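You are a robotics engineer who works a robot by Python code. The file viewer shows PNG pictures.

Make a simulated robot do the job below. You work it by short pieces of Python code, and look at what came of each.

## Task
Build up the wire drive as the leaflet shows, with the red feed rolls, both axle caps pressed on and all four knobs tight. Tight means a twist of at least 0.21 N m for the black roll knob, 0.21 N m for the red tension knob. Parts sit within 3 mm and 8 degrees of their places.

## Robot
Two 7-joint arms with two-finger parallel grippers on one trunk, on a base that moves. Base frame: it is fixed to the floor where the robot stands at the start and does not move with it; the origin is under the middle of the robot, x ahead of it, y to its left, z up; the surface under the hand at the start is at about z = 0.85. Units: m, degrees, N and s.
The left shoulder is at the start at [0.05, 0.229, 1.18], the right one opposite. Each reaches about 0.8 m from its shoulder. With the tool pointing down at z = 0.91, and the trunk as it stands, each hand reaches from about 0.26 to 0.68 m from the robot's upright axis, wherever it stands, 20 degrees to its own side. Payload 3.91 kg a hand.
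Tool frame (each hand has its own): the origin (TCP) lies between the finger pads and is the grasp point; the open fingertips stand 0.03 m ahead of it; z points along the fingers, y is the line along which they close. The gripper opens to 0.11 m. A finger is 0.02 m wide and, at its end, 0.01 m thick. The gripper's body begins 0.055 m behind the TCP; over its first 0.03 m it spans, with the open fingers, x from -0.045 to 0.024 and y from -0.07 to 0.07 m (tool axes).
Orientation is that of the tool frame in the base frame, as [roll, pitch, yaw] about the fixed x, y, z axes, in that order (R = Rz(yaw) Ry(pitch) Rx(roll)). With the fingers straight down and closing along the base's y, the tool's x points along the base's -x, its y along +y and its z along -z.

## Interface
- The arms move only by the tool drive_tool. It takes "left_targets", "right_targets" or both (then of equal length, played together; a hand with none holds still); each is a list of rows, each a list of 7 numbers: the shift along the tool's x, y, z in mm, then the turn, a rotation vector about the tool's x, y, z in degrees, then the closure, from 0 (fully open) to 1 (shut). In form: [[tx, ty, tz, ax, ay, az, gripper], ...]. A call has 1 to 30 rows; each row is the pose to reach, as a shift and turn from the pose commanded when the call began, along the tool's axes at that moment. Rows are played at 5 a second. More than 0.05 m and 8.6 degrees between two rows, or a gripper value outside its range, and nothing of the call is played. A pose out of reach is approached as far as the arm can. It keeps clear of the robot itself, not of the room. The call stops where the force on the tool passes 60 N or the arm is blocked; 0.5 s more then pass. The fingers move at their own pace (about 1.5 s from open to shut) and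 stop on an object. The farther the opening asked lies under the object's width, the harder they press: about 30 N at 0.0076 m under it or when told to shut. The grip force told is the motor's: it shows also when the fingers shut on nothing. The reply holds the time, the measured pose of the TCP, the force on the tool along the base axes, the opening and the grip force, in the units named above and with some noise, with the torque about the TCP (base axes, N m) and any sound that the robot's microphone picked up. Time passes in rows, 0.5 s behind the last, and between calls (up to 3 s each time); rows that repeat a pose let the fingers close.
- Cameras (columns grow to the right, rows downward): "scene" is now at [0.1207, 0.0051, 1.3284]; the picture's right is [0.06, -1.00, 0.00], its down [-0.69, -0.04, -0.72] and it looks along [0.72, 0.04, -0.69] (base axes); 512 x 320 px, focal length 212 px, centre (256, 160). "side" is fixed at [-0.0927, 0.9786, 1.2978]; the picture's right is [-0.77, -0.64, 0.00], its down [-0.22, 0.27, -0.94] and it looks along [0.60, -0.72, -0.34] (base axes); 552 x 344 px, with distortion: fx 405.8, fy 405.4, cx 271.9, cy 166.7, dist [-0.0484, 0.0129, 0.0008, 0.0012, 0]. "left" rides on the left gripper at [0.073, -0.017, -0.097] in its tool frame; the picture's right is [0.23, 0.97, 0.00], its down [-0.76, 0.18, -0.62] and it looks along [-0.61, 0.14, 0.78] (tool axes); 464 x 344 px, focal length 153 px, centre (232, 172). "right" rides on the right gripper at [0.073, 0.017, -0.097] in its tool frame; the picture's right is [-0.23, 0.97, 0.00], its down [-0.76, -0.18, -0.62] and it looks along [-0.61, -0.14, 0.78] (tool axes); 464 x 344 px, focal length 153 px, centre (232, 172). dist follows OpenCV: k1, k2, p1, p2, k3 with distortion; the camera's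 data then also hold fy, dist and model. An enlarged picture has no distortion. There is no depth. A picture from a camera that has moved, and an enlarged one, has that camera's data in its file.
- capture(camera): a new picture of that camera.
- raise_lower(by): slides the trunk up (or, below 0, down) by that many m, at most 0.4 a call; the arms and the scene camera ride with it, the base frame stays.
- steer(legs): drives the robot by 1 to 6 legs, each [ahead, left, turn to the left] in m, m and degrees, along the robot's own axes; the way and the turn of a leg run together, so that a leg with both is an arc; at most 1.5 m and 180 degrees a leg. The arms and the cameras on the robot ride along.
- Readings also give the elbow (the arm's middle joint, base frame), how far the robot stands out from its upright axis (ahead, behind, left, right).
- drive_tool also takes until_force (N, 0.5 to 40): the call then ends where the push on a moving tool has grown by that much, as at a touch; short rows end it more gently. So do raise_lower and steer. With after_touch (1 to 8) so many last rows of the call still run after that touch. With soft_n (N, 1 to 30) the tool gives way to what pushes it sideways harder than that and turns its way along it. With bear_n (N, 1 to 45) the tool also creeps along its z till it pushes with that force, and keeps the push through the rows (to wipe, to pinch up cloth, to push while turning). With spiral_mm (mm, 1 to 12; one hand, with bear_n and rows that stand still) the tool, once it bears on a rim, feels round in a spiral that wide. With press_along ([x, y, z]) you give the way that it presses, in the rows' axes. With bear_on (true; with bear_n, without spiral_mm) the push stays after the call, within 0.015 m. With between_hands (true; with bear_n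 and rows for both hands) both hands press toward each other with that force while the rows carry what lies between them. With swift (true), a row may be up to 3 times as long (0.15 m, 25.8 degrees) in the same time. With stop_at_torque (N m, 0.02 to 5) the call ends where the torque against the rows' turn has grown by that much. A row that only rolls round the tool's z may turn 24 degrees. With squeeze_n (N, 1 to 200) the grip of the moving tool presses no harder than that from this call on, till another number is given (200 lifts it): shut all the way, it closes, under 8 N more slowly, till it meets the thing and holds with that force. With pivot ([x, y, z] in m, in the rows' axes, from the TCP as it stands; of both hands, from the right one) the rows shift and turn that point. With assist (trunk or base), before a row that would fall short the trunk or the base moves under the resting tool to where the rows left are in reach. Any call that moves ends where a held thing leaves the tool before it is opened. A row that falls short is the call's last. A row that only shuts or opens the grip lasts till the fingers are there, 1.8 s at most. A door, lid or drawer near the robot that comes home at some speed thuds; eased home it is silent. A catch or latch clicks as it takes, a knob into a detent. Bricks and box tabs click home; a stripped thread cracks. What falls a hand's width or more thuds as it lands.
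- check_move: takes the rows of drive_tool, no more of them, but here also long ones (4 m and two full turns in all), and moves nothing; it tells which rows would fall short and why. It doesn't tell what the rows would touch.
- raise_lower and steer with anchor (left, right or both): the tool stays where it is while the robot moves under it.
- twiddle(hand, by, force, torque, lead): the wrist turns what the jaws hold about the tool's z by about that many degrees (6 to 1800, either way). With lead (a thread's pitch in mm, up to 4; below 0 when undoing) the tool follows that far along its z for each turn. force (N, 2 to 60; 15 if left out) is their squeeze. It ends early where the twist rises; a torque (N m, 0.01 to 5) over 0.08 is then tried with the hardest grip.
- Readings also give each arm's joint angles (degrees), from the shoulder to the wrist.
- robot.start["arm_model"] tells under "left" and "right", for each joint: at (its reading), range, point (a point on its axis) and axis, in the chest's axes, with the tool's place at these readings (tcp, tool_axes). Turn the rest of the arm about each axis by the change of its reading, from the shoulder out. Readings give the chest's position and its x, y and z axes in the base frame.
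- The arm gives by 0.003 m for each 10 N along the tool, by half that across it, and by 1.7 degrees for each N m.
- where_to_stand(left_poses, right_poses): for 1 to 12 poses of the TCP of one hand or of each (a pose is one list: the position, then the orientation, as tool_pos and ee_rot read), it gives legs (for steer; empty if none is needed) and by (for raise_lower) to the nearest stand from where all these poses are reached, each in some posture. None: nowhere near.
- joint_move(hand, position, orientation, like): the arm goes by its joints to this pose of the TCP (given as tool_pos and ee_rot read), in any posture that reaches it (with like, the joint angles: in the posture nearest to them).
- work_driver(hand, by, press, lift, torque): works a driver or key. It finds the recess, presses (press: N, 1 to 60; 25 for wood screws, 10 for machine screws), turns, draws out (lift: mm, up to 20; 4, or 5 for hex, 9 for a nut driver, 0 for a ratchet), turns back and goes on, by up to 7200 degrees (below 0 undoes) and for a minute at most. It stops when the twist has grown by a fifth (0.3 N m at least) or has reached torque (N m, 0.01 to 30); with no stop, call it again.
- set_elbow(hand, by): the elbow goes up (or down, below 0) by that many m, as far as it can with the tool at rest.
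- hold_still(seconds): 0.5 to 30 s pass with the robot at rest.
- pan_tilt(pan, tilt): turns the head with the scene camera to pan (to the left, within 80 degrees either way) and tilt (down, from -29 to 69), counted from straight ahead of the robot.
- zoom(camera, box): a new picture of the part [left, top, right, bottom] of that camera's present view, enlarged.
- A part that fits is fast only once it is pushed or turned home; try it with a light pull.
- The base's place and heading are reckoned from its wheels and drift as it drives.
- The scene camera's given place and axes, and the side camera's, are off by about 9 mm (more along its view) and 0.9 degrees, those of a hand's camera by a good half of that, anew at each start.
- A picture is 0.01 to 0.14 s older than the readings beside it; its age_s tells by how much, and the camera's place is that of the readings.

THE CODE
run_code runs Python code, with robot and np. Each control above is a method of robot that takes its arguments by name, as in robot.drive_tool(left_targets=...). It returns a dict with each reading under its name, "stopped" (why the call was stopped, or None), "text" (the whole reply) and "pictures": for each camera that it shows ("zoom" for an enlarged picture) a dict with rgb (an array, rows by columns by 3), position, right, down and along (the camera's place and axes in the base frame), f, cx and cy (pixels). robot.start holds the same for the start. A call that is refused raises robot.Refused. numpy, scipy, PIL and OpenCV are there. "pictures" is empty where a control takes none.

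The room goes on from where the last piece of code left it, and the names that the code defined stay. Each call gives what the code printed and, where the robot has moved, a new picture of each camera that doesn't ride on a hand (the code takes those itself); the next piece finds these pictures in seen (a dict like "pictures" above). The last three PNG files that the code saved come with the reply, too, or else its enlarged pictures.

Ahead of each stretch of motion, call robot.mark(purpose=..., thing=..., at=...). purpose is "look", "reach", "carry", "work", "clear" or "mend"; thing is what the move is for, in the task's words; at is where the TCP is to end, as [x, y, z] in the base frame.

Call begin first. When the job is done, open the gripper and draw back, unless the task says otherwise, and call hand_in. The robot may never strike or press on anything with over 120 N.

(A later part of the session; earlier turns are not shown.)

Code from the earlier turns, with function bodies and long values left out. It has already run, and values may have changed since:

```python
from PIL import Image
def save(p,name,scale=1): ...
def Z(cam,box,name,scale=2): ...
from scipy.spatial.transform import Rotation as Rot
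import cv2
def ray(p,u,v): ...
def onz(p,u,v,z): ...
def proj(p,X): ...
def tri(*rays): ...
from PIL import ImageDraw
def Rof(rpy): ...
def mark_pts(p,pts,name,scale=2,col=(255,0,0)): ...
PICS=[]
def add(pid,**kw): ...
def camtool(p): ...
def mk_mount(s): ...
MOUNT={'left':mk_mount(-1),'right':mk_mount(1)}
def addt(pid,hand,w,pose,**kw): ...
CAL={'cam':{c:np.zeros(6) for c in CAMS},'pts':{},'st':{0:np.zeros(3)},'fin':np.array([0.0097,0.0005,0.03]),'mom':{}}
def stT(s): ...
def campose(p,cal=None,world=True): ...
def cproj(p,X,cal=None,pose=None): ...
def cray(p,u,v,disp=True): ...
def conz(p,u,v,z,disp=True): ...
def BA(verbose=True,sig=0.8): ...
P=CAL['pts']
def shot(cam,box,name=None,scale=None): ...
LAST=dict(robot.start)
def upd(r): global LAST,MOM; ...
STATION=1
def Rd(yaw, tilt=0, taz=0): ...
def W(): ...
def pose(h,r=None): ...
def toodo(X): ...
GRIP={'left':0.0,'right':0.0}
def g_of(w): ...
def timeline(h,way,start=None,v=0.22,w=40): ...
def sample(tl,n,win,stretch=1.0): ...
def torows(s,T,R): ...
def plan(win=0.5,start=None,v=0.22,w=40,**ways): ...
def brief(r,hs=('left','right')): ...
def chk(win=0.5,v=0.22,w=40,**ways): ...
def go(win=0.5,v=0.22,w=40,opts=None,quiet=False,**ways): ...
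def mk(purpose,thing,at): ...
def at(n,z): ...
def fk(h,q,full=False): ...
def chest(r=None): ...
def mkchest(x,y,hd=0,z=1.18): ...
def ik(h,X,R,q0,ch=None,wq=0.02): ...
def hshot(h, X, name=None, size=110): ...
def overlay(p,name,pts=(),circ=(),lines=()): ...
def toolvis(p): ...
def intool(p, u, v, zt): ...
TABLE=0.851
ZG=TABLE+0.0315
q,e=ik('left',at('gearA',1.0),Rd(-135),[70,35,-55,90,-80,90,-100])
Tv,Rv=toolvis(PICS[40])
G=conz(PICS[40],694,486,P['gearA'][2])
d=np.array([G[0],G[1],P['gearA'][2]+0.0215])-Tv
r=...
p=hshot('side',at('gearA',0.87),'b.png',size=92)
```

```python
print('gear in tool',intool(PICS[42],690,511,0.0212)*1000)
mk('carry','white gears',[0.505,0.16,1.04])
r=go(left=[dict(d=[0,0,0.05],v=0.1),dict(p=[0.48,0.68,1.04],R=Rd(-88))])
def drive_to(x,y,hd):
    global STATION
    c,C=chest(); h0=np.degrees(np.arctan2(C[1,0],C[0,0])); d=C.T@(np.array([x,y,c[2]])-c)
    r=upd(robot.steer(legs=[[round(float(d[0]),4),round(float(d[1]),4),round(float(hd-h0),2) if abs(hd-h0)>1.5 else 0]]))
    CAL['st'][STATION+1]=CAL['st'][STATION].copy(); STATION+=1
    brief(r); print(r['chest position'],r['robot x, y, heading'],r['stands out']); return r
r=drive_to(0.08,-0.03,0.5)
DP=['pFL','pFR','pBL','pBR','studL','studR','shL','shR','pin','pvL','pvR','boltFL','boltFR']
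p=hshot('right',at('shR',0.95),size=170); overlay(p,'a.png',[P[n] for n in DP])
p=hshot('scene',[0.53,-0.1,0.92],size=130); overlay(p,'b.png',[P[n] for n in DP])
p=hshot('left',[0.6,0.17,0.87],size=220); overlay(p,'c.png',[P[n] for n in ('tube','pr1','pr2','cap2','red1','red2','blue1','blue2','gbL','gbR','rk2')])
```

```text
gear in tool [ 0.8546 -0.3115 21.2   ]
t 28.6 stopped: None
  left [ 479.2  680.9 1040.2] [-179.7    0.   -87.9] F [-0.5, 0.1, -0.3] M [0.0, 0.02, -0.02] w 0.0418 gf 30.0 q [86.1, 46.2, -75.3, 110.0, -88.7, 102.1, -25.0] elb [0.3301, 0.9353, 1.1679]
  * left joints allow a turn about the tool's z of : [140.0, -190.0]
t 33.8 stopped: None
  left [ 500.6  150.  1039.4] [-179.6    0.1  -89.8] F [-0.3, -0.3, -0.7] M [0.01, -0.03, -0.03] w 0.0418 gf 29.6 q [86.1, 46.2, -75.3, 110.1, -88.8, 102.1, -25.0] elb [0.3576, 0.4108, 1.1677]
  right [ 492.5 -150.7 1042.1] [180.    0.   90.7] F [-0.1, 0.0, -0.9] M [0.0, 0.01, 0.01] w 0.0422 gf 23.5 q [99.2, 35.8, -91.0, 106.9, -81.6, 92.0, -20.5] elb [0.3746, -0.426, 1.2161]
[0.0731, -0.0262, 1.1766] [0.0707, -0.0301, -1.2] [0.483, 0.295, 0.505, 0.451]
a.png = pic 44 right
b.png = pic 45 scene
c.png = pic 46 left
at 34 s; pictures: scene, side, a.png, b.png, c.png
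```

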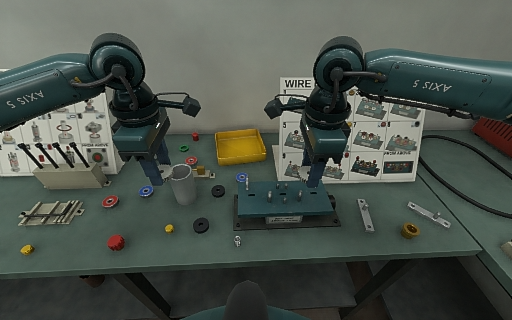

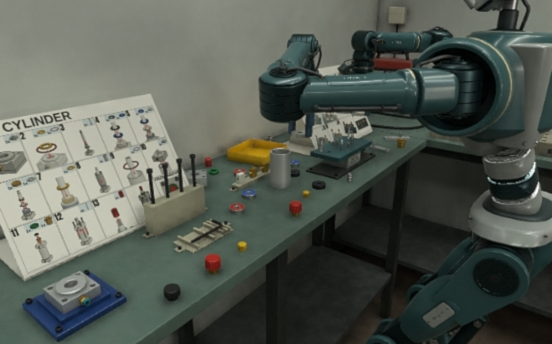

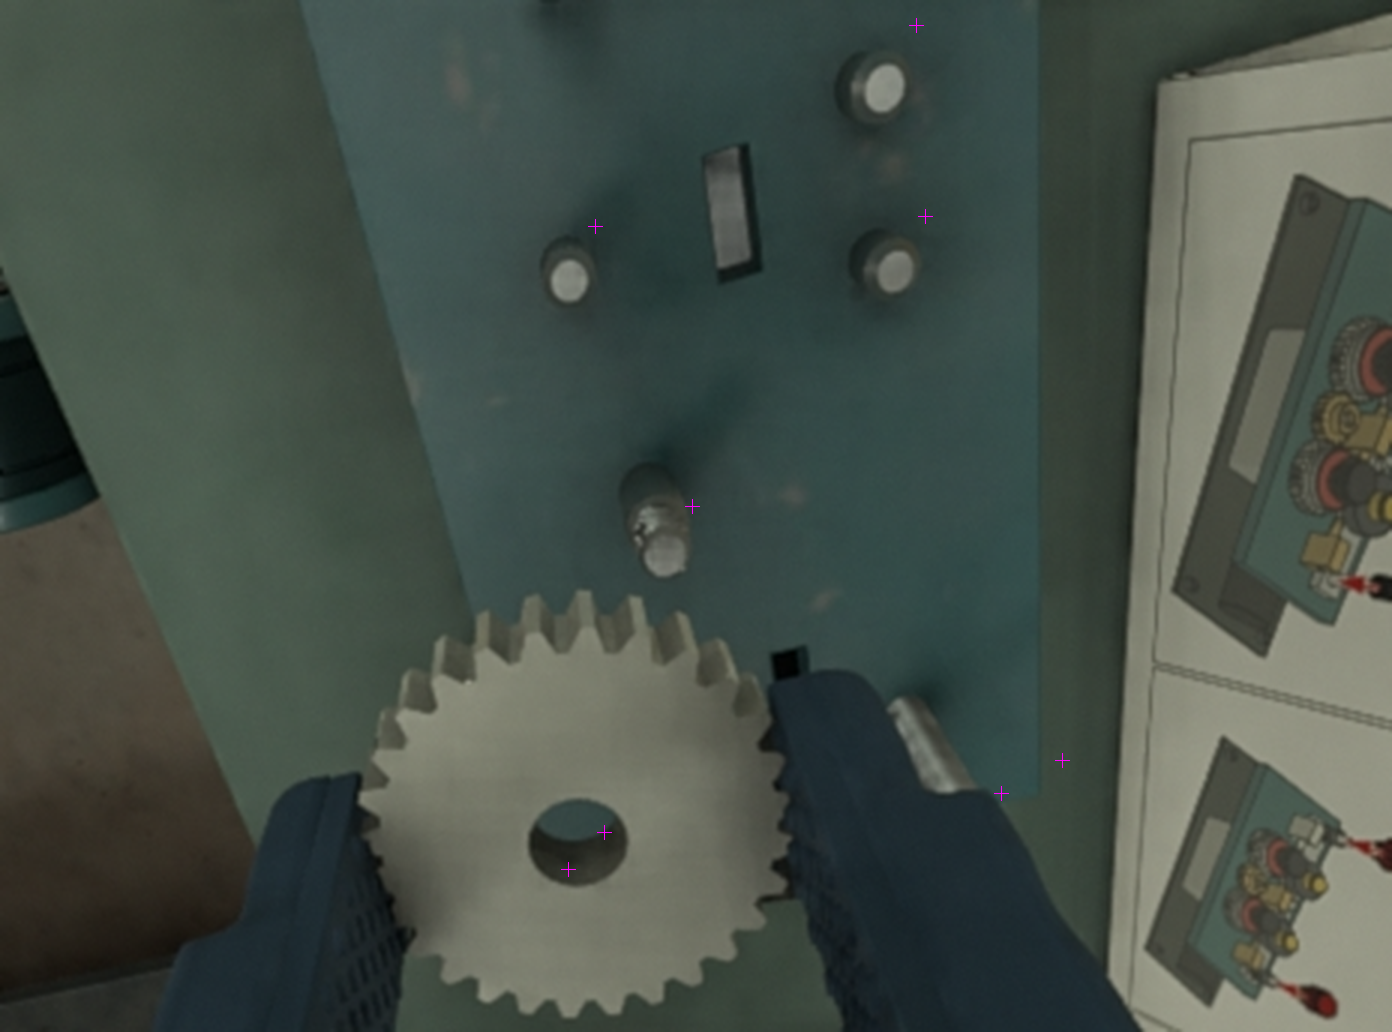

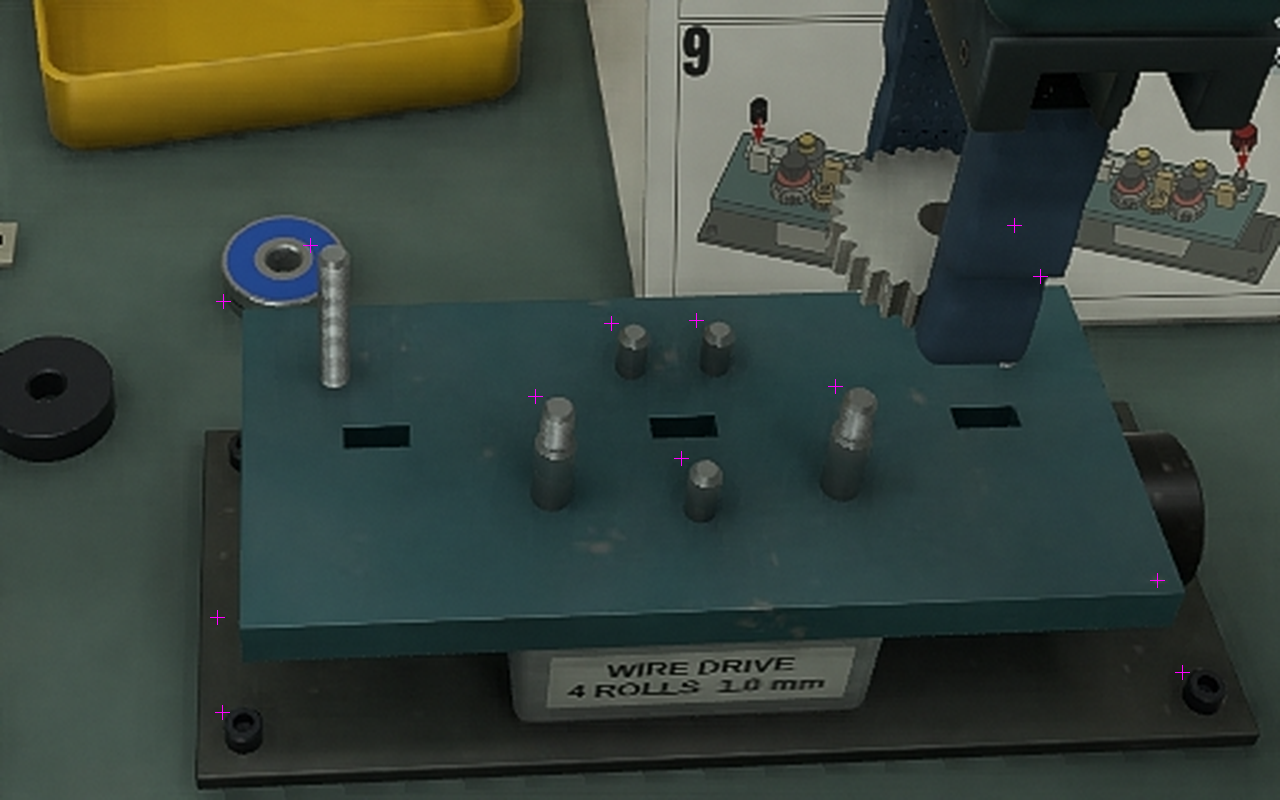

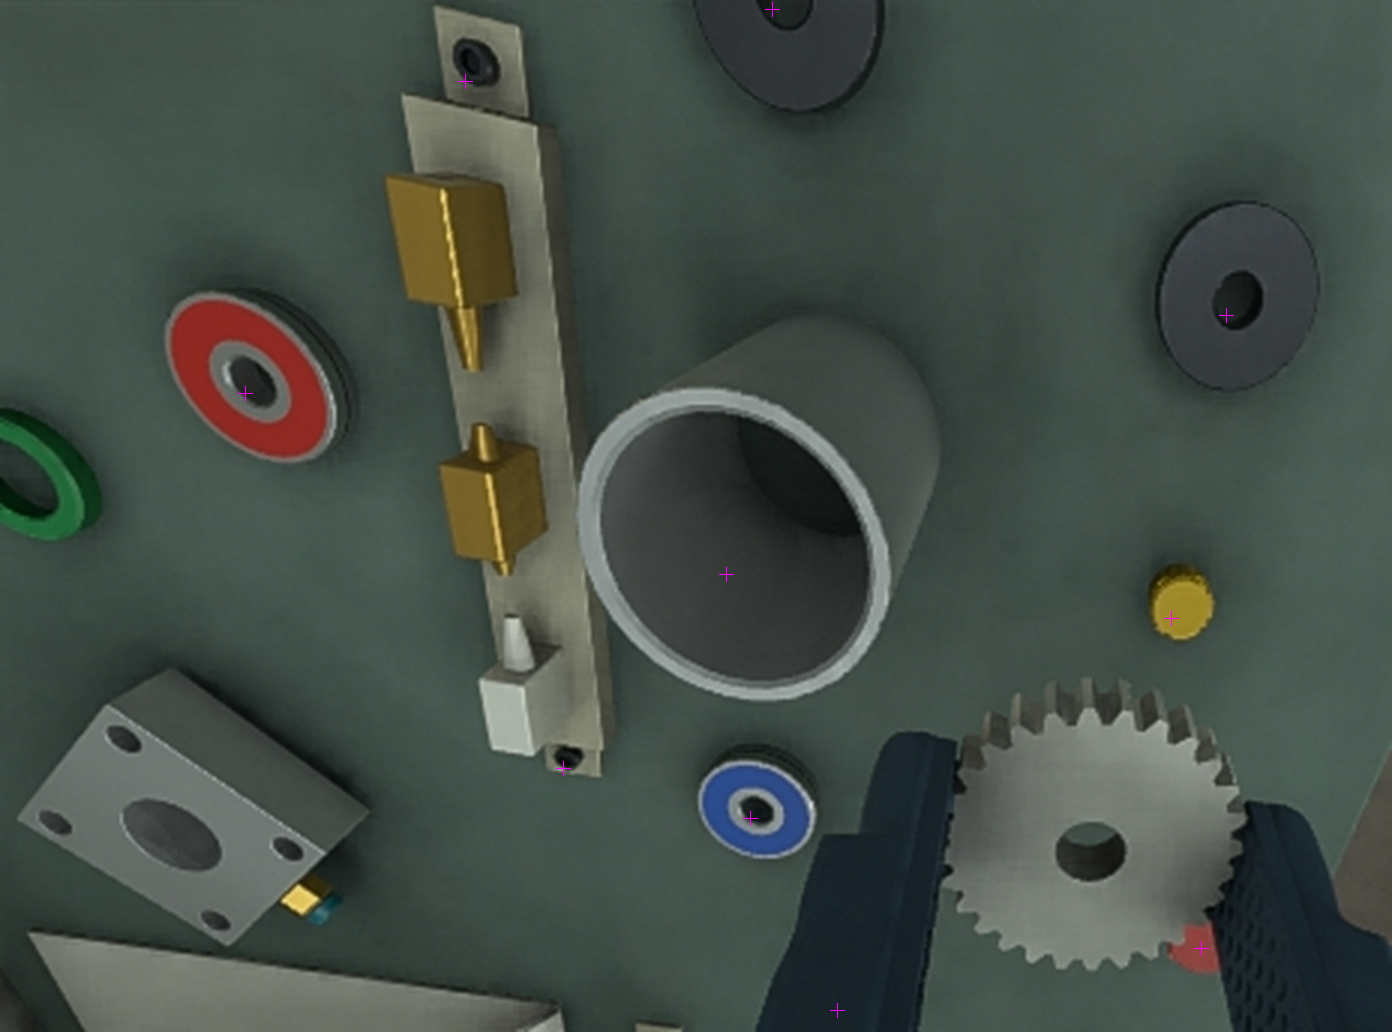

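```python
add(44,pin=(569,281),pvL=(885,88),pvR=(896,271),shR=(664,553),sMFL=(701,155),sMBL=(748,142),sMFR=(718,284),sMBR=(763,270),sRFL=(770,652),sRBL=(808,645),pBR=(1041,796))
add(45,pFL=(241,627),pFR=(1184,592),pBL=(244,309),pBR=(1066,285),studL=(333,255),shL=(559,408),shR=(859,398),pin=(705,470),pvL=(633,333),pvR=(719,331),boltFL=(243,723),boltFR=(1207,684),blue2=(284,260),pr2=(46,383),sLBL=(343,427),sLBR=(409,425),sLFL=(343,448),sLFR=(410,446),sMBL=(649,417),sMBR=(715,415),sMFL=(651,438),sMFR=(718,436),sRBL=(950,407),sRBR=(1015,405),sRFL=(956,429),sRFR=(1022,427))
add(46,gbR=(472,61),gbL=(569,760),red2=(252,382),blue1=(757,810),pr1=(1238,300),cap2=(1182,609),blkhole=(287,848),ogBR=(386,177),ogFR=(442,187),ogBL=(407,298),ogFL=(462,308),mgBR=(440,463),mgFR=(488,473),mgBL=(455,555),mgFL=(503,562),wgBR=(479,678),wgFR=(524,685),wgBL=(491,750),wgFL=(534,755))
BA()
DP=['pFL','pFR','pBL','pBR','studL','studR','shL','shR','pin','pvL','pvR','boltFL','boltFR']+['s'+a+b+c for a in 'LMR' for b in 'FB' for c in 'LR']
p=hshot('right',P['sMFL']+[0,0.03,0],size=200); overlay(p,'a.png',[P[n] for n in DP])
```

```text
rms px 0.37579901019530904
   (6, 'bk1', array([-0.6476,  1.9332]))
   (27, 'pFR', array([-1.0905, -1.5084]))
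   (30, 'rk1', array([-1.6196, -0.6394]))
   (33, 'bk1', array([ 0.4153, -1.6043]))
   (14, ('left', 1, -1), array([-1.5001,  0.373 ]))
   (0, 'boltFL', array([0.0802, 1.3731]))
scene [ 1.2  3.1 -0.9] [ 0.48  0.69 -0.84] sd [0.6 0.8 0.8] [0.07 0.06 0.05]
side [-6.5 -2.2  2.2] [-0.25 -0.16 -0.18] sd [1.4 1.2 1.7] [0.06 0.07 0.06]
left [-4.7 -4.7 -2.3] [ 0.23 -0.01  0.32] sd [0.3 0.5 0.6] [0.09 0.09 0.06]
right [-6.9  4.8  7.2] [ 0.29 -0.2  -0.25] sd [0.3 0.5 0.6] [0.1  0.09 0.05]
fin [0.0097 0.0008 0.0299] st {0: array([0., 0., 0.]), 1: array([-1.22, -0.92, -0.01]), 2: array([1.81, 2.31, 0.12])}
a.png = pic 47 right
at 34 s; pictures: a.png
```

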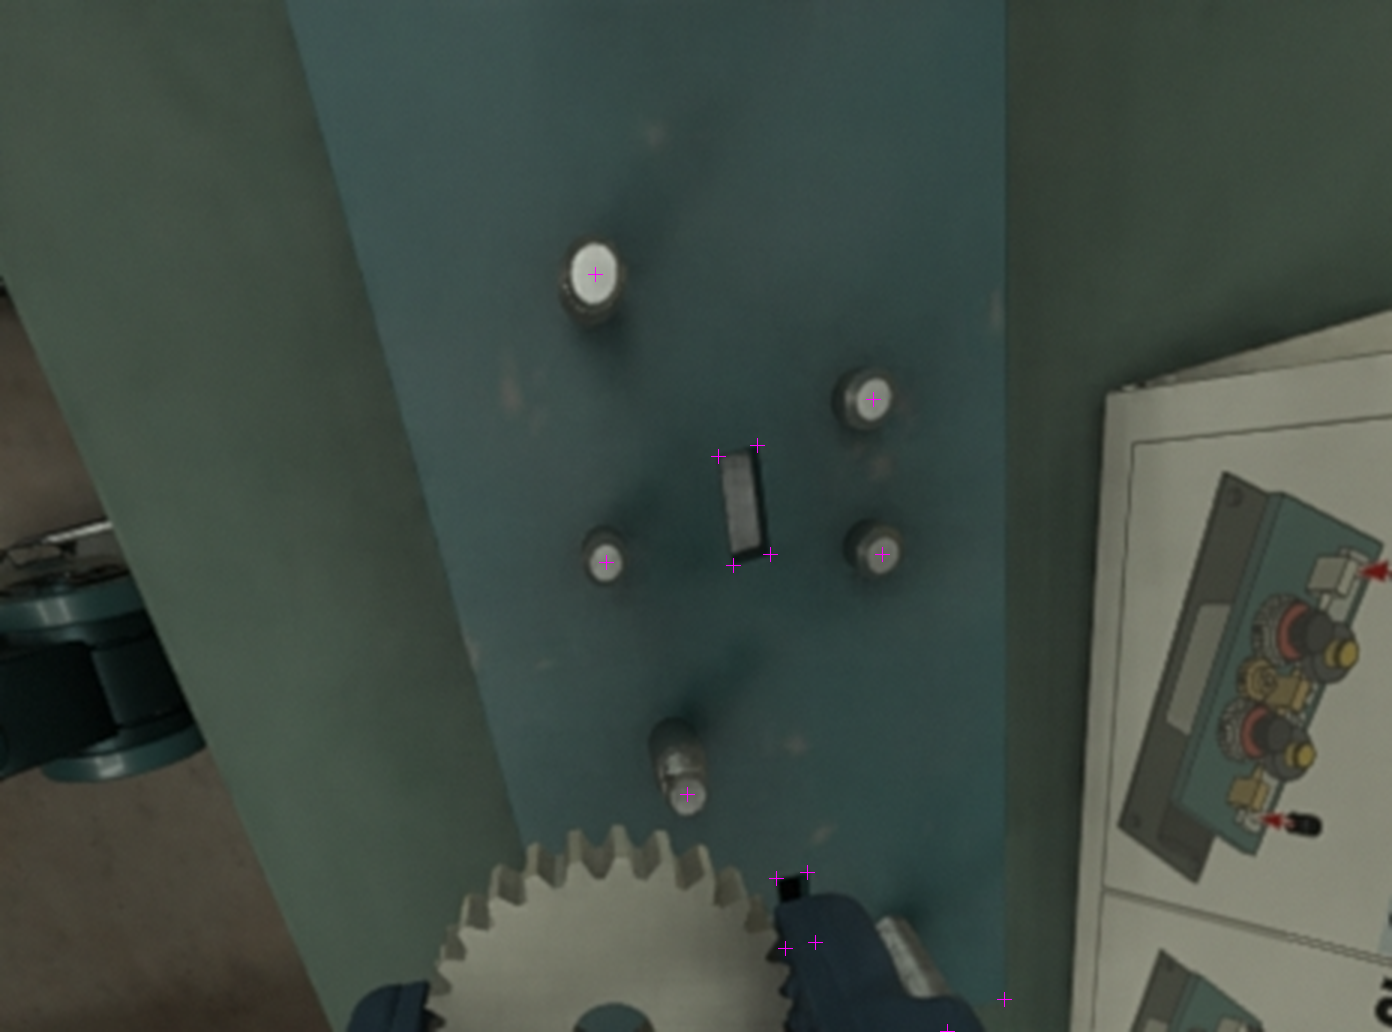

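```python
from scipy.ndimage import map_coordinates, gaussian_filter
add(47,shL=(594,273),pin=(605,563),pvL=(873,399),pvR=(882,554),shR=(687,795))
BA(False)
O=np.mean([P['sM'+a+b] for a in'FB' for b in'LR'],0)
v=(P['studL']-P['studR'])+(P['pFL']-P['pFR'])+(P['pBL']-P['pBR'])+(P['shL']-P['shR']); DY=np.degrees(np.arctan2(-v[0],v[1])); DR=Rof([0,0,DY])
def D(x,y,z=0): return O+DR@np.array([x,y,z])/1000
def toD(X): return DR.T@(np.array(X)-O)*1000
print(O,DY)
for n in DP: print(n,toD(P[n]).round(2))
def circle(c,r,n=24,R=np.eye(3),a0=0,a1=360):
    a=np.radians(np.linspace(a0,a1,n,endpoint=(a1-a0)<360)); X=np.array(c)+r*np.c_[np.cos(a),np.sin(a),0*a]@R.T; Tn=np.c_[-np.sin(a),np.cos(a),0*a]@R.T
    return X,Tn
def seg(a,b,n=8,m=0.12):
    a=np.array(a);b=np.array(b);s=np.linspace(m,1-m,n)[:,None]; return a+(b-a)*s,np.tile((b-a)/np.linalg.norm(b-a),(n,1))
def cat(cs): return np.vstack([c[0] for c in cs]),np.vstack([c[1] for c in cs])
def mountpose(h):
    Rm,tm=MOUNT[h];c=CAL['cam'][h]; return Rm@cv2.Rodrigues(c[3:].copy())[0],tm+Rm@c[:3]
def edgefit(p,model,x0,sig,ranges=(7,4,2.5,2),thr=2.0,name=None):
    # model(x) -> (points, tangents, (R,t) of the camera)
    img=gaussian_filter(np.asarray(p['rgb']).astype(float),(0.8,0.8,0)); x=np.array(x0,float);x0=x.copy();sig=np.array(sig,float)
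    for rg in ranges:
        X,Tn,ps=model(x); uv=cproj(p,X,pose=ps); t=cproj(p,X+Tn*1e-4,pose=ps)-uv; t/=np.linalg.norm(t,axis=1)[:,None]; nrm=np.c_[-t[:,1],t[:,0]]
        s=np.arange(-rg-1,rg+1.01,0.25); g=0
        for o in(-1,0,1):
            q=uv[:,None]+nrm[:,None]*s[None,:,None]+t[:,None]*o*0.7
            g=g+np.stack([map_coordinates(img[...,c],[q[...,1]-.5,q[...,0]-.5],order=1,mode='nearest') for c in range(3)],-1)/3
        gr=np.linalg.norm(g[:,4:]-g[:,:-4],axis=-1)/np.sqrt(3); s=s[2:-2]
        sc=gr*np.exp(-0.5*(s/(rg*1.0))**2); k=np.clip(sc.argmax(1),1,len(s)-2); ii=np.arange(len(k))
        a,b,c=gr[ii,k-1],gr[ii,k],gr[ii,k+1]; off=s[k]+0.25*np.clip(0.5*(a-c)/np.where(np.abs(a-2*b+c)>1e-9,a-2*b+c,-1),-2,2)
        H,Wd=img.shape[:2]; ok=(b>thr)&(np.abs(off)<rg+0.3)&(uv[:,0]>3)&(uv[:,0]<Wd-3)&(uv[:,1]>3)&(uv[:,1]<H-3)
        tg=uv+nrm*off[:,None]
        def f(x):
            X,_,ps=model(x); return np.concatenate([(((cproj(p,X,pose=ps)-tg)*nrm).sum(1))[ok]/0.7,(x-x0)/sig*1.0])
        for it in range(6):
            r=f(x); J=np.stack([(f(x+np.eye(len(x))[j]*sig[j]*1e-3)-r)/(1e-3) for j in range(len(x))],1)
            w=np.ones(len(r)); m=ok.sum(); w[:m]=1/(1+(r[:m]/(rg*0.6))**2)*0.3
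            x=x-sig*np.linalg.solve(J.T@(J*w[:,None]),J.T@(w*r))
    r=f(x)[:ok.sum()]*0.7
    if name:
        sc=p['scale'];im=Image.fromarray(np.asarray(p['rgb']).astype(np.uint8)); im=im.resize((int(im.width*sc),int(im.height*sc)),Image.LANCZOS); d=ImageDraw.Draw(im)
        X,_,ps=model(x)
        for (u,v),o in zip(cproj(p,X,pose=ps)*sc,ok): d.ellipse([u-1.5,v-1.5,u+1.5,v+1.5],fill=(0,255,255) if o else (255,0,0))
        im.save(name);print(name,'= pic',p['id'])
    return x,(int(ok.sum()),len(ok),round(float(np.median(np.abs(r))),2))
p=PICS[47]
for n in('shL','shR','pin','pvL','pvR'):
    x,inf=edgefit(p,lambda x:(*circle(P[n]+[x[0],x[1],0],x[2]),campose(p)),[0,0,0.0028],[.001,.001,.001],ranges=(2.5,2,2)); print(n,(x*1000).round(2),inf)
for pid,zt in((41,0.0202),):
    p=PICS[pid]; x,inf=edgefit(p,lambda x:(*circle([x[0],x[1],zt],x[2],40),mountpose('right')),[0.0012,0,0.0052],[.002,.002,.001]); print(x*1000,inf)
    x2,inf=edgefit(p,lambda y:(*circle([y[0],y[1],zt+0.01],x[2],16,a0=140,a1=240),mountpose('right')),[x[0],x[1]],[.001,.001],name='a.png'); print(x2*1000,inf)
```

```text
[ 0.5308 -0.106   0.9126] 2.2896495557174883
pFL [-54.71 111.59  -0.08]
pFR [ -54.76 -111.56   -0.05]
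pBL [ 44.59 111.55  -0.05]
pBR [  44.71 -111.85   -0.03]
studL [19.7  88.03 45.88]
studR [ 19.66 -87.59  45.89]
shL [-19.95  35.98  33.34]
shR [-19.99 -35.78  33.37]
pin [-25.98   0.03  15.95]
pvL [20.01 11.02 13.88]
pvR [ 20.01 -10.92  13.88]
boltFL [-49.1  112.89 -49.47]
boltFR [ -48.94 -132.73  -49.46]
sLFL [-3.46 86.23  0.04]
sLFR [-3.24 69.5  -0.  ]
sLBL [ 3.02 86.1  -0.01]
sLBR [ 3.26 69.57 -0.01]
sMFL [-3.4  8.5 -0. ]
sMFR [-3.4  -8.39  0.01]
sMBL [ 3.37  8.31 -0.01]
sMBR [ 3.43 -8.43 -0.  ]
sRFL [ -3.23 -69.6   -0.02]
sRFR [ -3.31 -86.46  -0.02]
sRBL [  3.53 -69.86  -0.03]
sRBR [  3.36 -86.48  -0.02]
shL [-0.05 -0.03  3.04] (24, 24, 0.1)
shR [ 0.12 -0.45  2.96] (24, 24, 0.05)
pin [ 0.03 -0.11  2.54] (24, 24, 0.05)
pvL [ 0.08 -0.12  2.53] (24, 24, 0.09)
pvR [ 0.09 -0.23  2.51] (24, 24, 0.09)
[1.1333 0.049  5.2238] (40, 40, 0.07)
a.png = pic 41
[1.0528 0.0385] (16, 16, 0.05)
at 34 s; pictures: a.png
```

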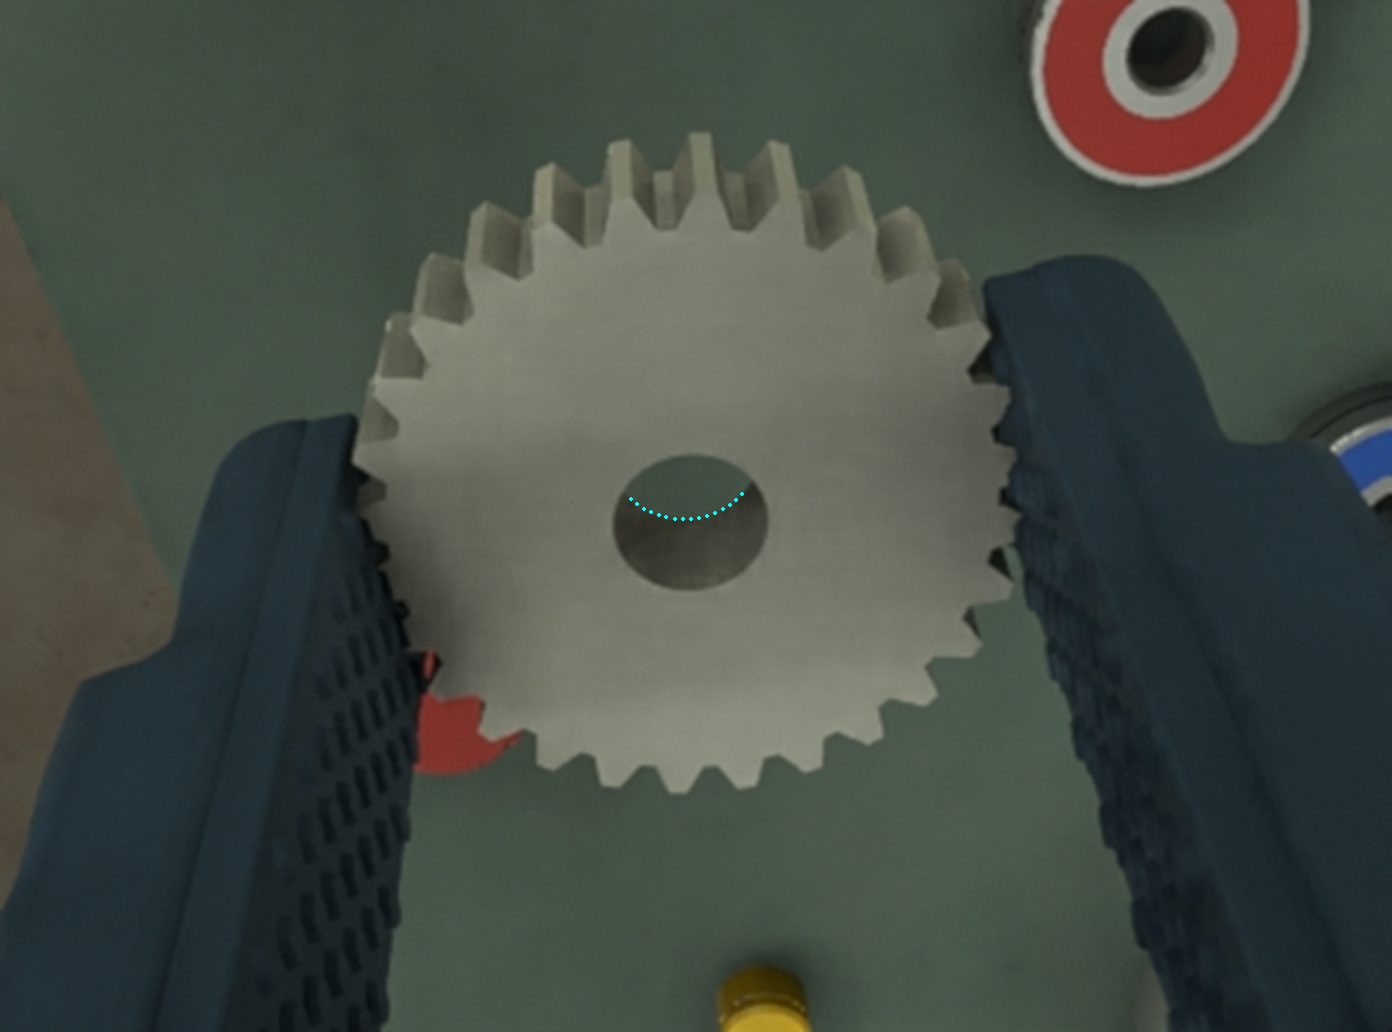

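```python
FEAT={'shL':lambda:circle(D(-20,36,33.5),.003,16),'shR':lambda:circle(D(-20,-36,33.5),.003,16),'pin':lambda:circle(D(-26,0,16),.0025,16),
 'pvL':lambda:circle(D(20,11,14),.0025,16),'pvR':lambda:circle(D(20,-11,14),.0025,16),'studL':lambda:circle(D(20,88,46),.003,16),'studR':lambda:circle(D(20,-88,46),.003,16)}
def rect(cx,cy,hx,hy,z,n=4,f=None):
    f=f or D; c=[f(cx-hx,cy-hy,z),f(cx+hx,cy-hy,z),f(cx+hx,cy+hy,z),f(cx-hx,cy+hy,z)]; return cat([seg(c[i],c[(i+1)%4],n,0.2) for i in range(4)])
for k,y in(('sL',78),('sM',0),('sR',-78)): FEAT[k]=(lambda y=y:rect(0,y,3.4,8.4,0))
def edgeF(y0,y1,n=8): return seg(D(-55,y0,0),D(-55,y1,0),n,0)
def edgeB(y0,y1,n=8): return seg(D(45,y0,0),D(45,y1,0),n,0)
def locate(p,feats,name=None,ranges=(9,5,3,2),sp=0.002,sr=0.002):
    C=cat([FEAT[f]() if isinstance(f,str) else f for f in feats]); R0,t0=campose(p); T0,Rt0=toolvis(p)
    def ps(x):
        Q=cv2.Rodrigues(np.array(x[3:]))[0]; return Q@R0,T0+x[:3]+Q@(t0-T0)
    x,inf=edgefit(p,lambda x:(*C,ps(x)),np.zeros(6),[sp]*3+[sr]*3,ranges,name=name)
    Q=cv2.Rodrigues(x[3:])[0]; p['fit']=ps(x)
    print('locate: shift',(x[:3]*1000).round(2),'rot',np.degrees(x[3:]).round(2),inf)
    return T0+x[:3],Q@Rt0
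def Dyaw(R): return np.degrees(np.arctan2(R[1,0],R[0,0]))-DY
HELD={'right':np.array([1.1,0.05,30.2])/1000}
RR=Rd(90+DY); RL=Rd(-90+DY)
mk('carry','white gear onto the right shaft',D(-20,-36,30.2))
r=go(right=[dict(p=D(-20,-36,33.5+22)-RR@HELD['right'],R=RR,v=0.1),dict(p=D(-20,-36,33.5+5)-RR@HELD['right'],v=0.05)])
p=hshot('right',D(0,-15,20),size=170)
T,R=locate(p,['pin','pvL','pvR','sM',edgeB(-40,30),edgeF(-10,40)],'a.png')
print('gear bottom in plate frame',toD(T+R@HELD['right']),'tilt',DR.T@R[:,2])
```

```text
t 35.4 stopped: None
  right [ 513.7 -144.2  978.6] [-180.     0.    92.1] F [-0.2, 0.2, -0.5] M [0.0, 0.0, -0.01] w 0.0422 gf 24.2 q [92.7, 34.4, -94.6, 103.7, -88.5, 86.5, -23.9] elb [0.3846, -0.4192, 1.1878]
  * right joints allow a turn about the tool's z of : [190.0, -140.0]
a.png = pic 48
locate: shift [-0.04  2.22  1.09] rot [0.02 0.02 0.01] (78, 80, 0.22)
gear bottom in plate frame [-20.0841 -36.153   38.4515] tilt [-0.0017 -0.0015 -1.    ]
at 35 s; pictures: scene, side, a.png
```

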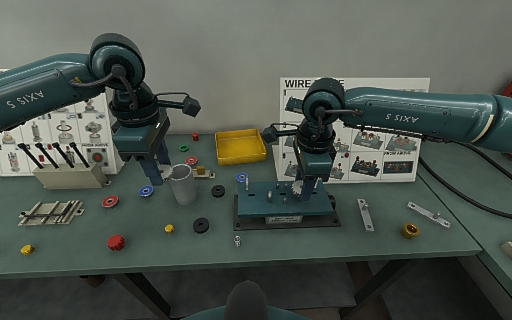

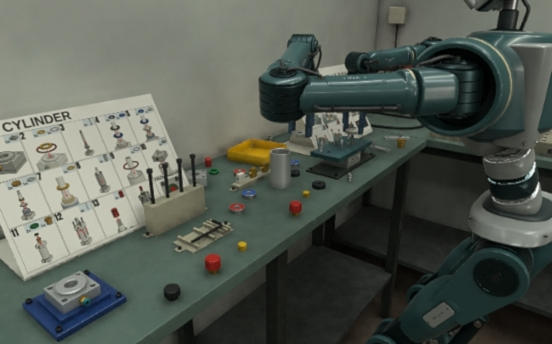

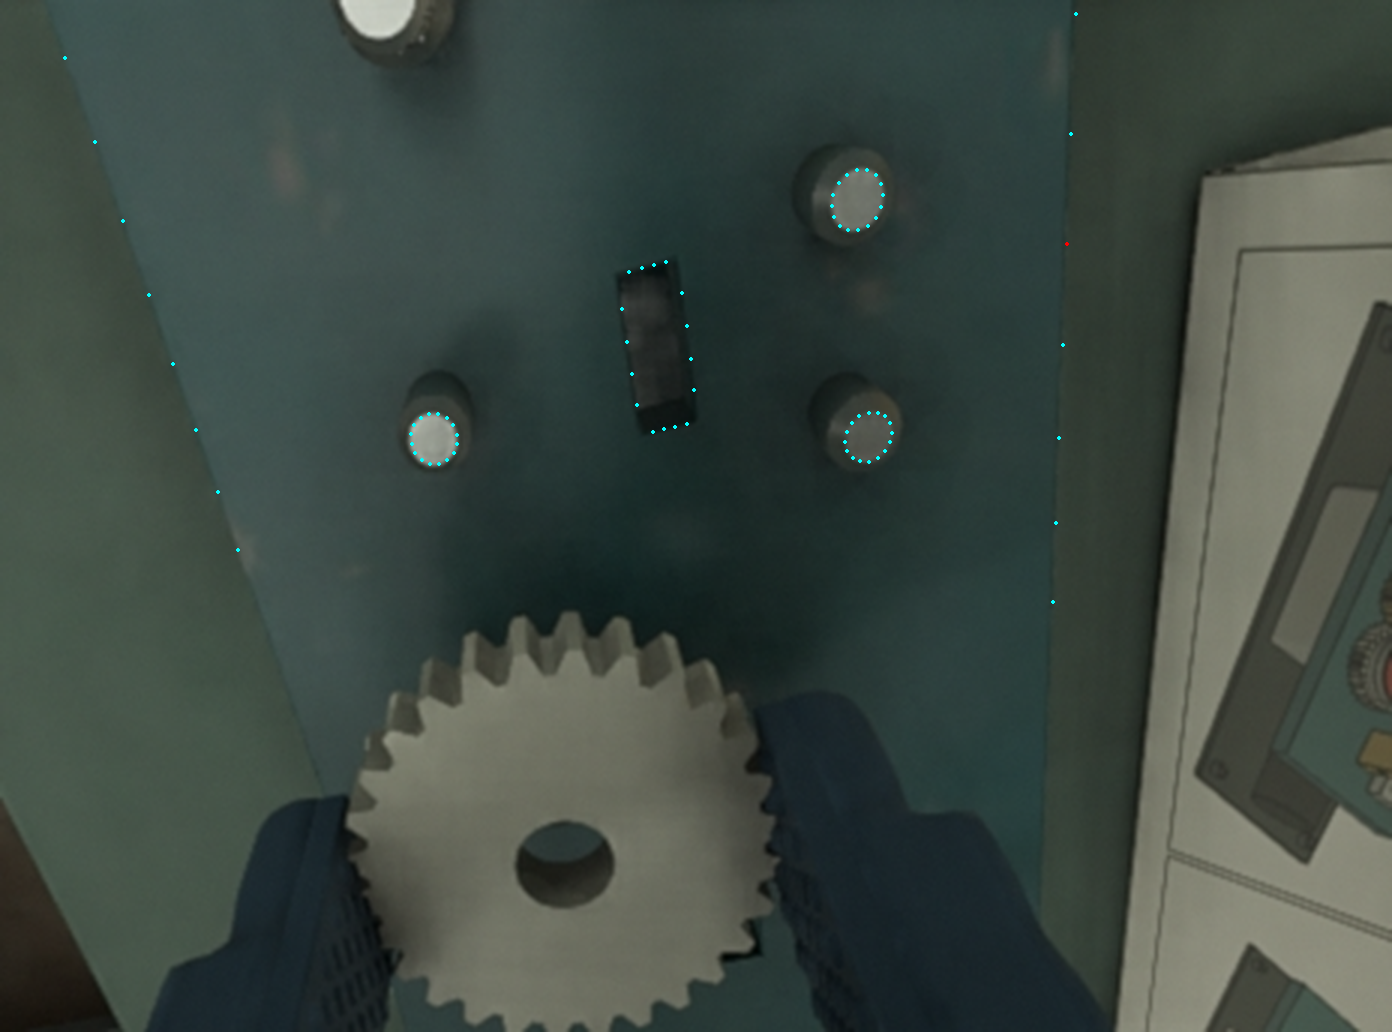

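```python
EST={'right':(T,R),'left':toolvis(PICS[46])}
def timeline(h,way,start=None,v=0.22,w=40):
    T,R=start or EST[h]; g=GRIP[h]; ts=[0];Ps=[T];Rs=[R];Gs=[g]
    for q in way:
        X=np.array(q.get('p',Ps[-1]),float)+np.array(q.get('d',[0,0,0]));Rn=q.get('R',Rs[-1]);gn=g_of(q['w']) if 'w' in q else q.get('g',Gs[-1])
        dt=max(np.linalg.norm(X-Ps[-1])/q.get('v',v),np.degrees(Rot.from_matrix(Rs[-1].T@Rn).magnitude())/q.get('om',w),q.get('t',0),1e-3)
        ts.append(ts[-1]+dt);Ps.append(X);Rs.append(Rn);Gs.append(gn)
    return np.array(ts),np.array(Ps),Rs,np.array(Gs)
def go(win=0.5,v=0.22,w=40,opts=None,quiet=False,**ways):
    rows,S=plan(win,None,v,w,**ways); n=len(next(iter(rows.values())))
    assert n<=30,n
    r=upd(robot.drive_tool(**rows,**(opts or {})))
    for h in ways:
        GRIP[h]=rows[h+'_targets'][-1][6]; Tm,Rm=pose(h)
        Tc,Rc=S[h][-1][:2]
        free=(r['stopped'] is None) and not any(k in (opts or {}) for k in('bear_n','soft_n')) and np.linalg.norm(Tm-Tc)<0.006
        EST[h]=(Tc,Rc) if free else (Tm,Rm)
        if not quiet: print(h,'reading - command',((Tm-Tc)*1000).round(1),'' if free else '(took the reading)')
    if not quiet: brief(r,tuple(ways))
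    return r
r=go(win=0.2,opts=dict(until_force=6),right=[dict(p=D(-20,-36,33)-R@HELD['right'],v=0.025),dict(p=D(-20,-36,-1.5)-R@HELD['right'],v=0.025)])
p=hshot('right',D(-5,-20,10),size=170)
T,R=locate(p,['pin','pvL','pvR','sM',edgeB(-40,10),edgeF(-10,20)],'a.png')
print('gear bottom in plate frame',toD(T+R@HELD['right']))
```

```text
right reading - command [ 0.8 -0.5  0.8] 
t 37.5 stopped: None
  right [ 513.  -144.3  942.1] [179.9   0.   92.1] F [-0.3, -0.4, 3.2] M [-0.1, 0.09, 0.03] w 0.0422 gf 23.7 q [88.9, 33.9, -96.8, 103.1, -92.5, 83.1, -23.6] elb [0.3836, -0.4165, 1.1714]
  * right joints allow a turn about the tool's z of : [190.0, -140.0]
a.png = pic 49
locate: shift [-1.06  1.29  0.75] rot [0.   0.01 0.02] (77, 80, 0.31)
gear bottom in plate frame [-20.3919 -35.6497   0.9188]
at 38 s; pictures: scene, side, a.png
```

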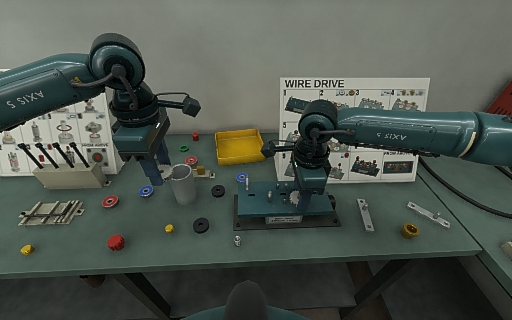

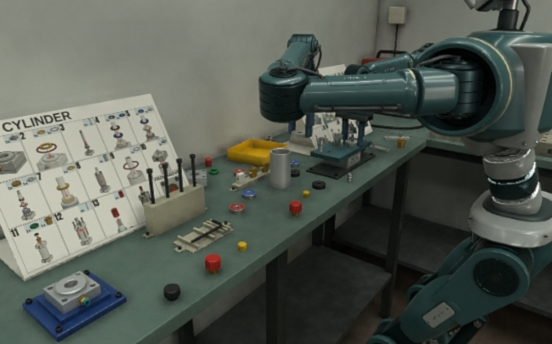

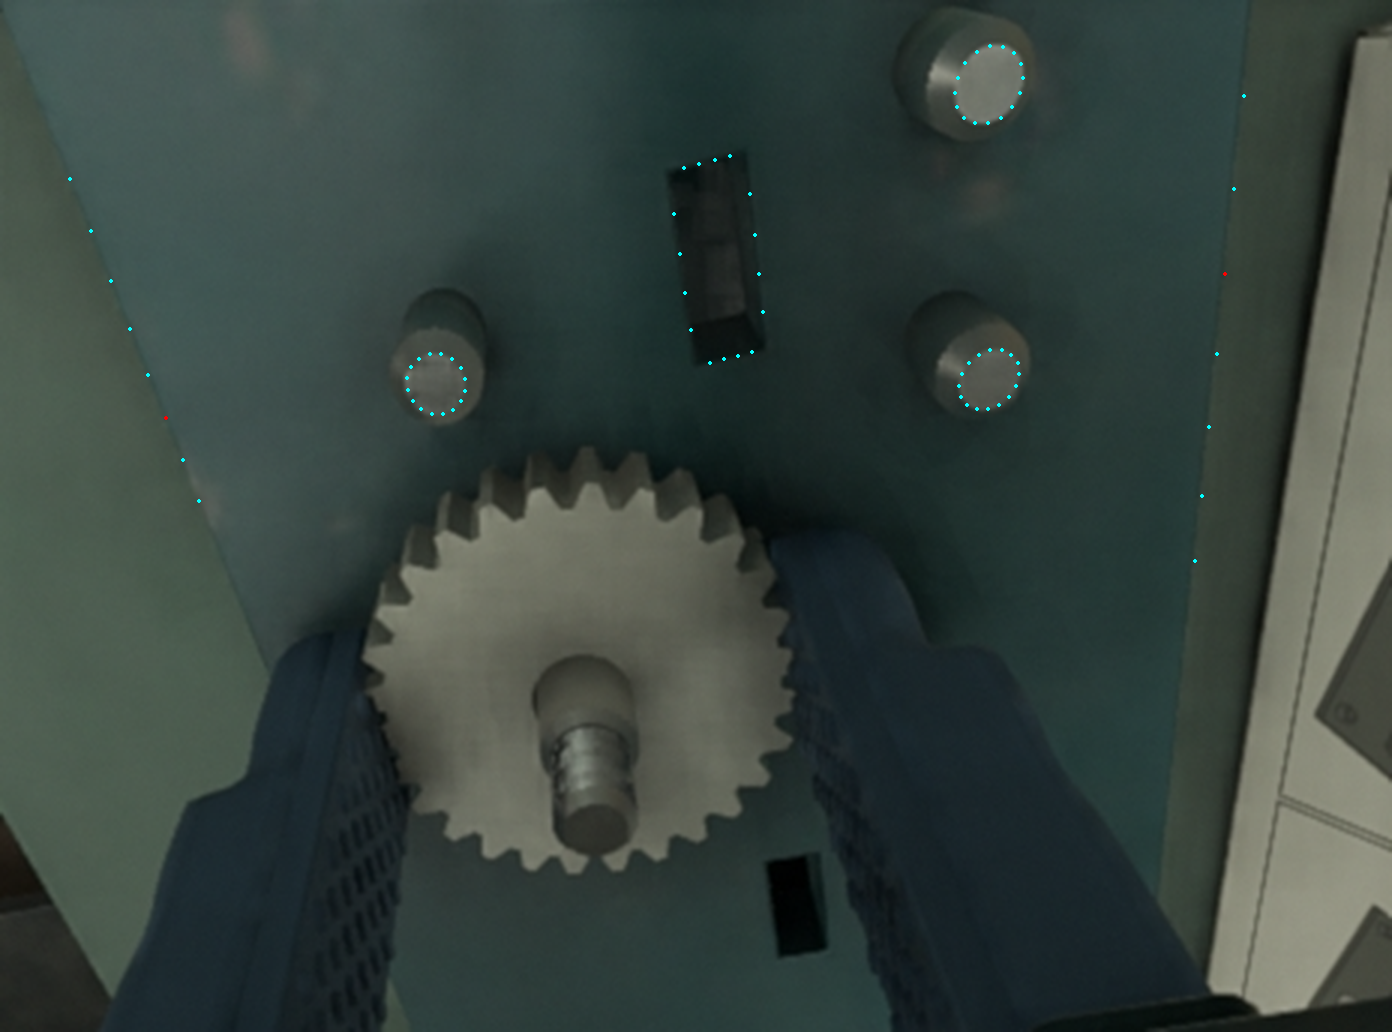

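```python
EST['right']=(T+[0,0,-0.001],R)
p=hshot('left',EST['left'][0]+[0,0,-0.021],size=80)
x,inf=edgefit(p,lambda x:(*circle([x[0],x[1],x[2]],0.00523,40),mountpose('left')),[0.0008,-0.0003,0.0212],[.002,.002,.0006]); print(x*1000,inf)
HELD['left']=x+[0,0,0.01]
Rlook=Rd(90,50,0); Xlook=np.array([0.66,-0.30,1.37])+0.19*Rlook[:,2]
wr=[dict(w=0.054,t=0.4),dict(d=[0,0,0.045],v=0.1),dict(p=[0.56,-0.22,1.1],R=Rd(90,10,0)),dict(p=[0.68,-0.27,1.225],R=Rd(90,35,0)),dict(p=Xlook,R=Rlook)]
wl=[dict(t=1.5),dict(p=D(-20,36,33.5+45)-RL@HELD['left'],R=RL,v=0.18),dict(p=D(-20,36,33.5+5)-RL@HELD['left'],v=0.06)]
r=chk(right=wr,left=wl)
if r['text']=='every row is in reach':
    mk('look','brass pinion behind the leaflet',Xlook)
    r=go(right=wr,left=wl)
    hshot('right',[0.85,-0.38,0.86],'a.png',size=200)
    p=hshot('left',D(0,15,20),size=170)
    T,R=locate(p,['pin','pvL','pvR','sM',edgeB(-30,40),edgeF(-40,10)],'b.png')
    print('gear bottom in plate frame',toD(T+R@HELD['left']),'tilt',DR.T@R[:,2],(T-EST['left'][0])*1000)
```

```text
[ 0.6465 -0.1873 21.3292] (40, 40, 0.1)
20 rows: every row is in reach
right reading - command [ 1.   0.5 -0.6] 
left reading - command [-1.  -1.1  0.3] 
t 41.7 stopped: None
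  right [ 806.6 -299.5 1247.3] [130.1  -0.1  90. ] F [-0.5, -0.1, 0.3] M [0.01, -0.01, 0.01] w 0.0531 gf 0.1 q [107.1, 26.7, -83.8, 46.7, -105.3, 63.4, -68.7] elb [0.3879, -0.3846, 1.2647]
  left [508.1 -71.3 982.7] [179.9   0.  -87.9] F [0.1, -0.2, -0.1] M [0.02, 0.03, 0.01] w 0.0418 gf 29.6 q [83.7, 7.3, -83.3, 86.8, -96.6, 95.6, -8.2] elb [0.4334, 0.2179, 1.1449]
  * left joints allow a turn about the tool's z of : [160.0, -180.0]
  * right joints allow a turn about the tool's z of : [240.0, -100.0]
a.png = pic 51 right f 355.1
b.png = pic 52
locate: shift [-2.13 -0.43  0.6 ] rot [-0.01  0.01 -0.02] (78, 80, 0.19)
gear bottom in plate frame [-21.7328  36.1509  39.0875] tilt [-0.0007  0.0011 -1.    ] [-1.7109  0.0501  0.5883]
at 42 s; pictures: scene, side, a.png, b.png
```

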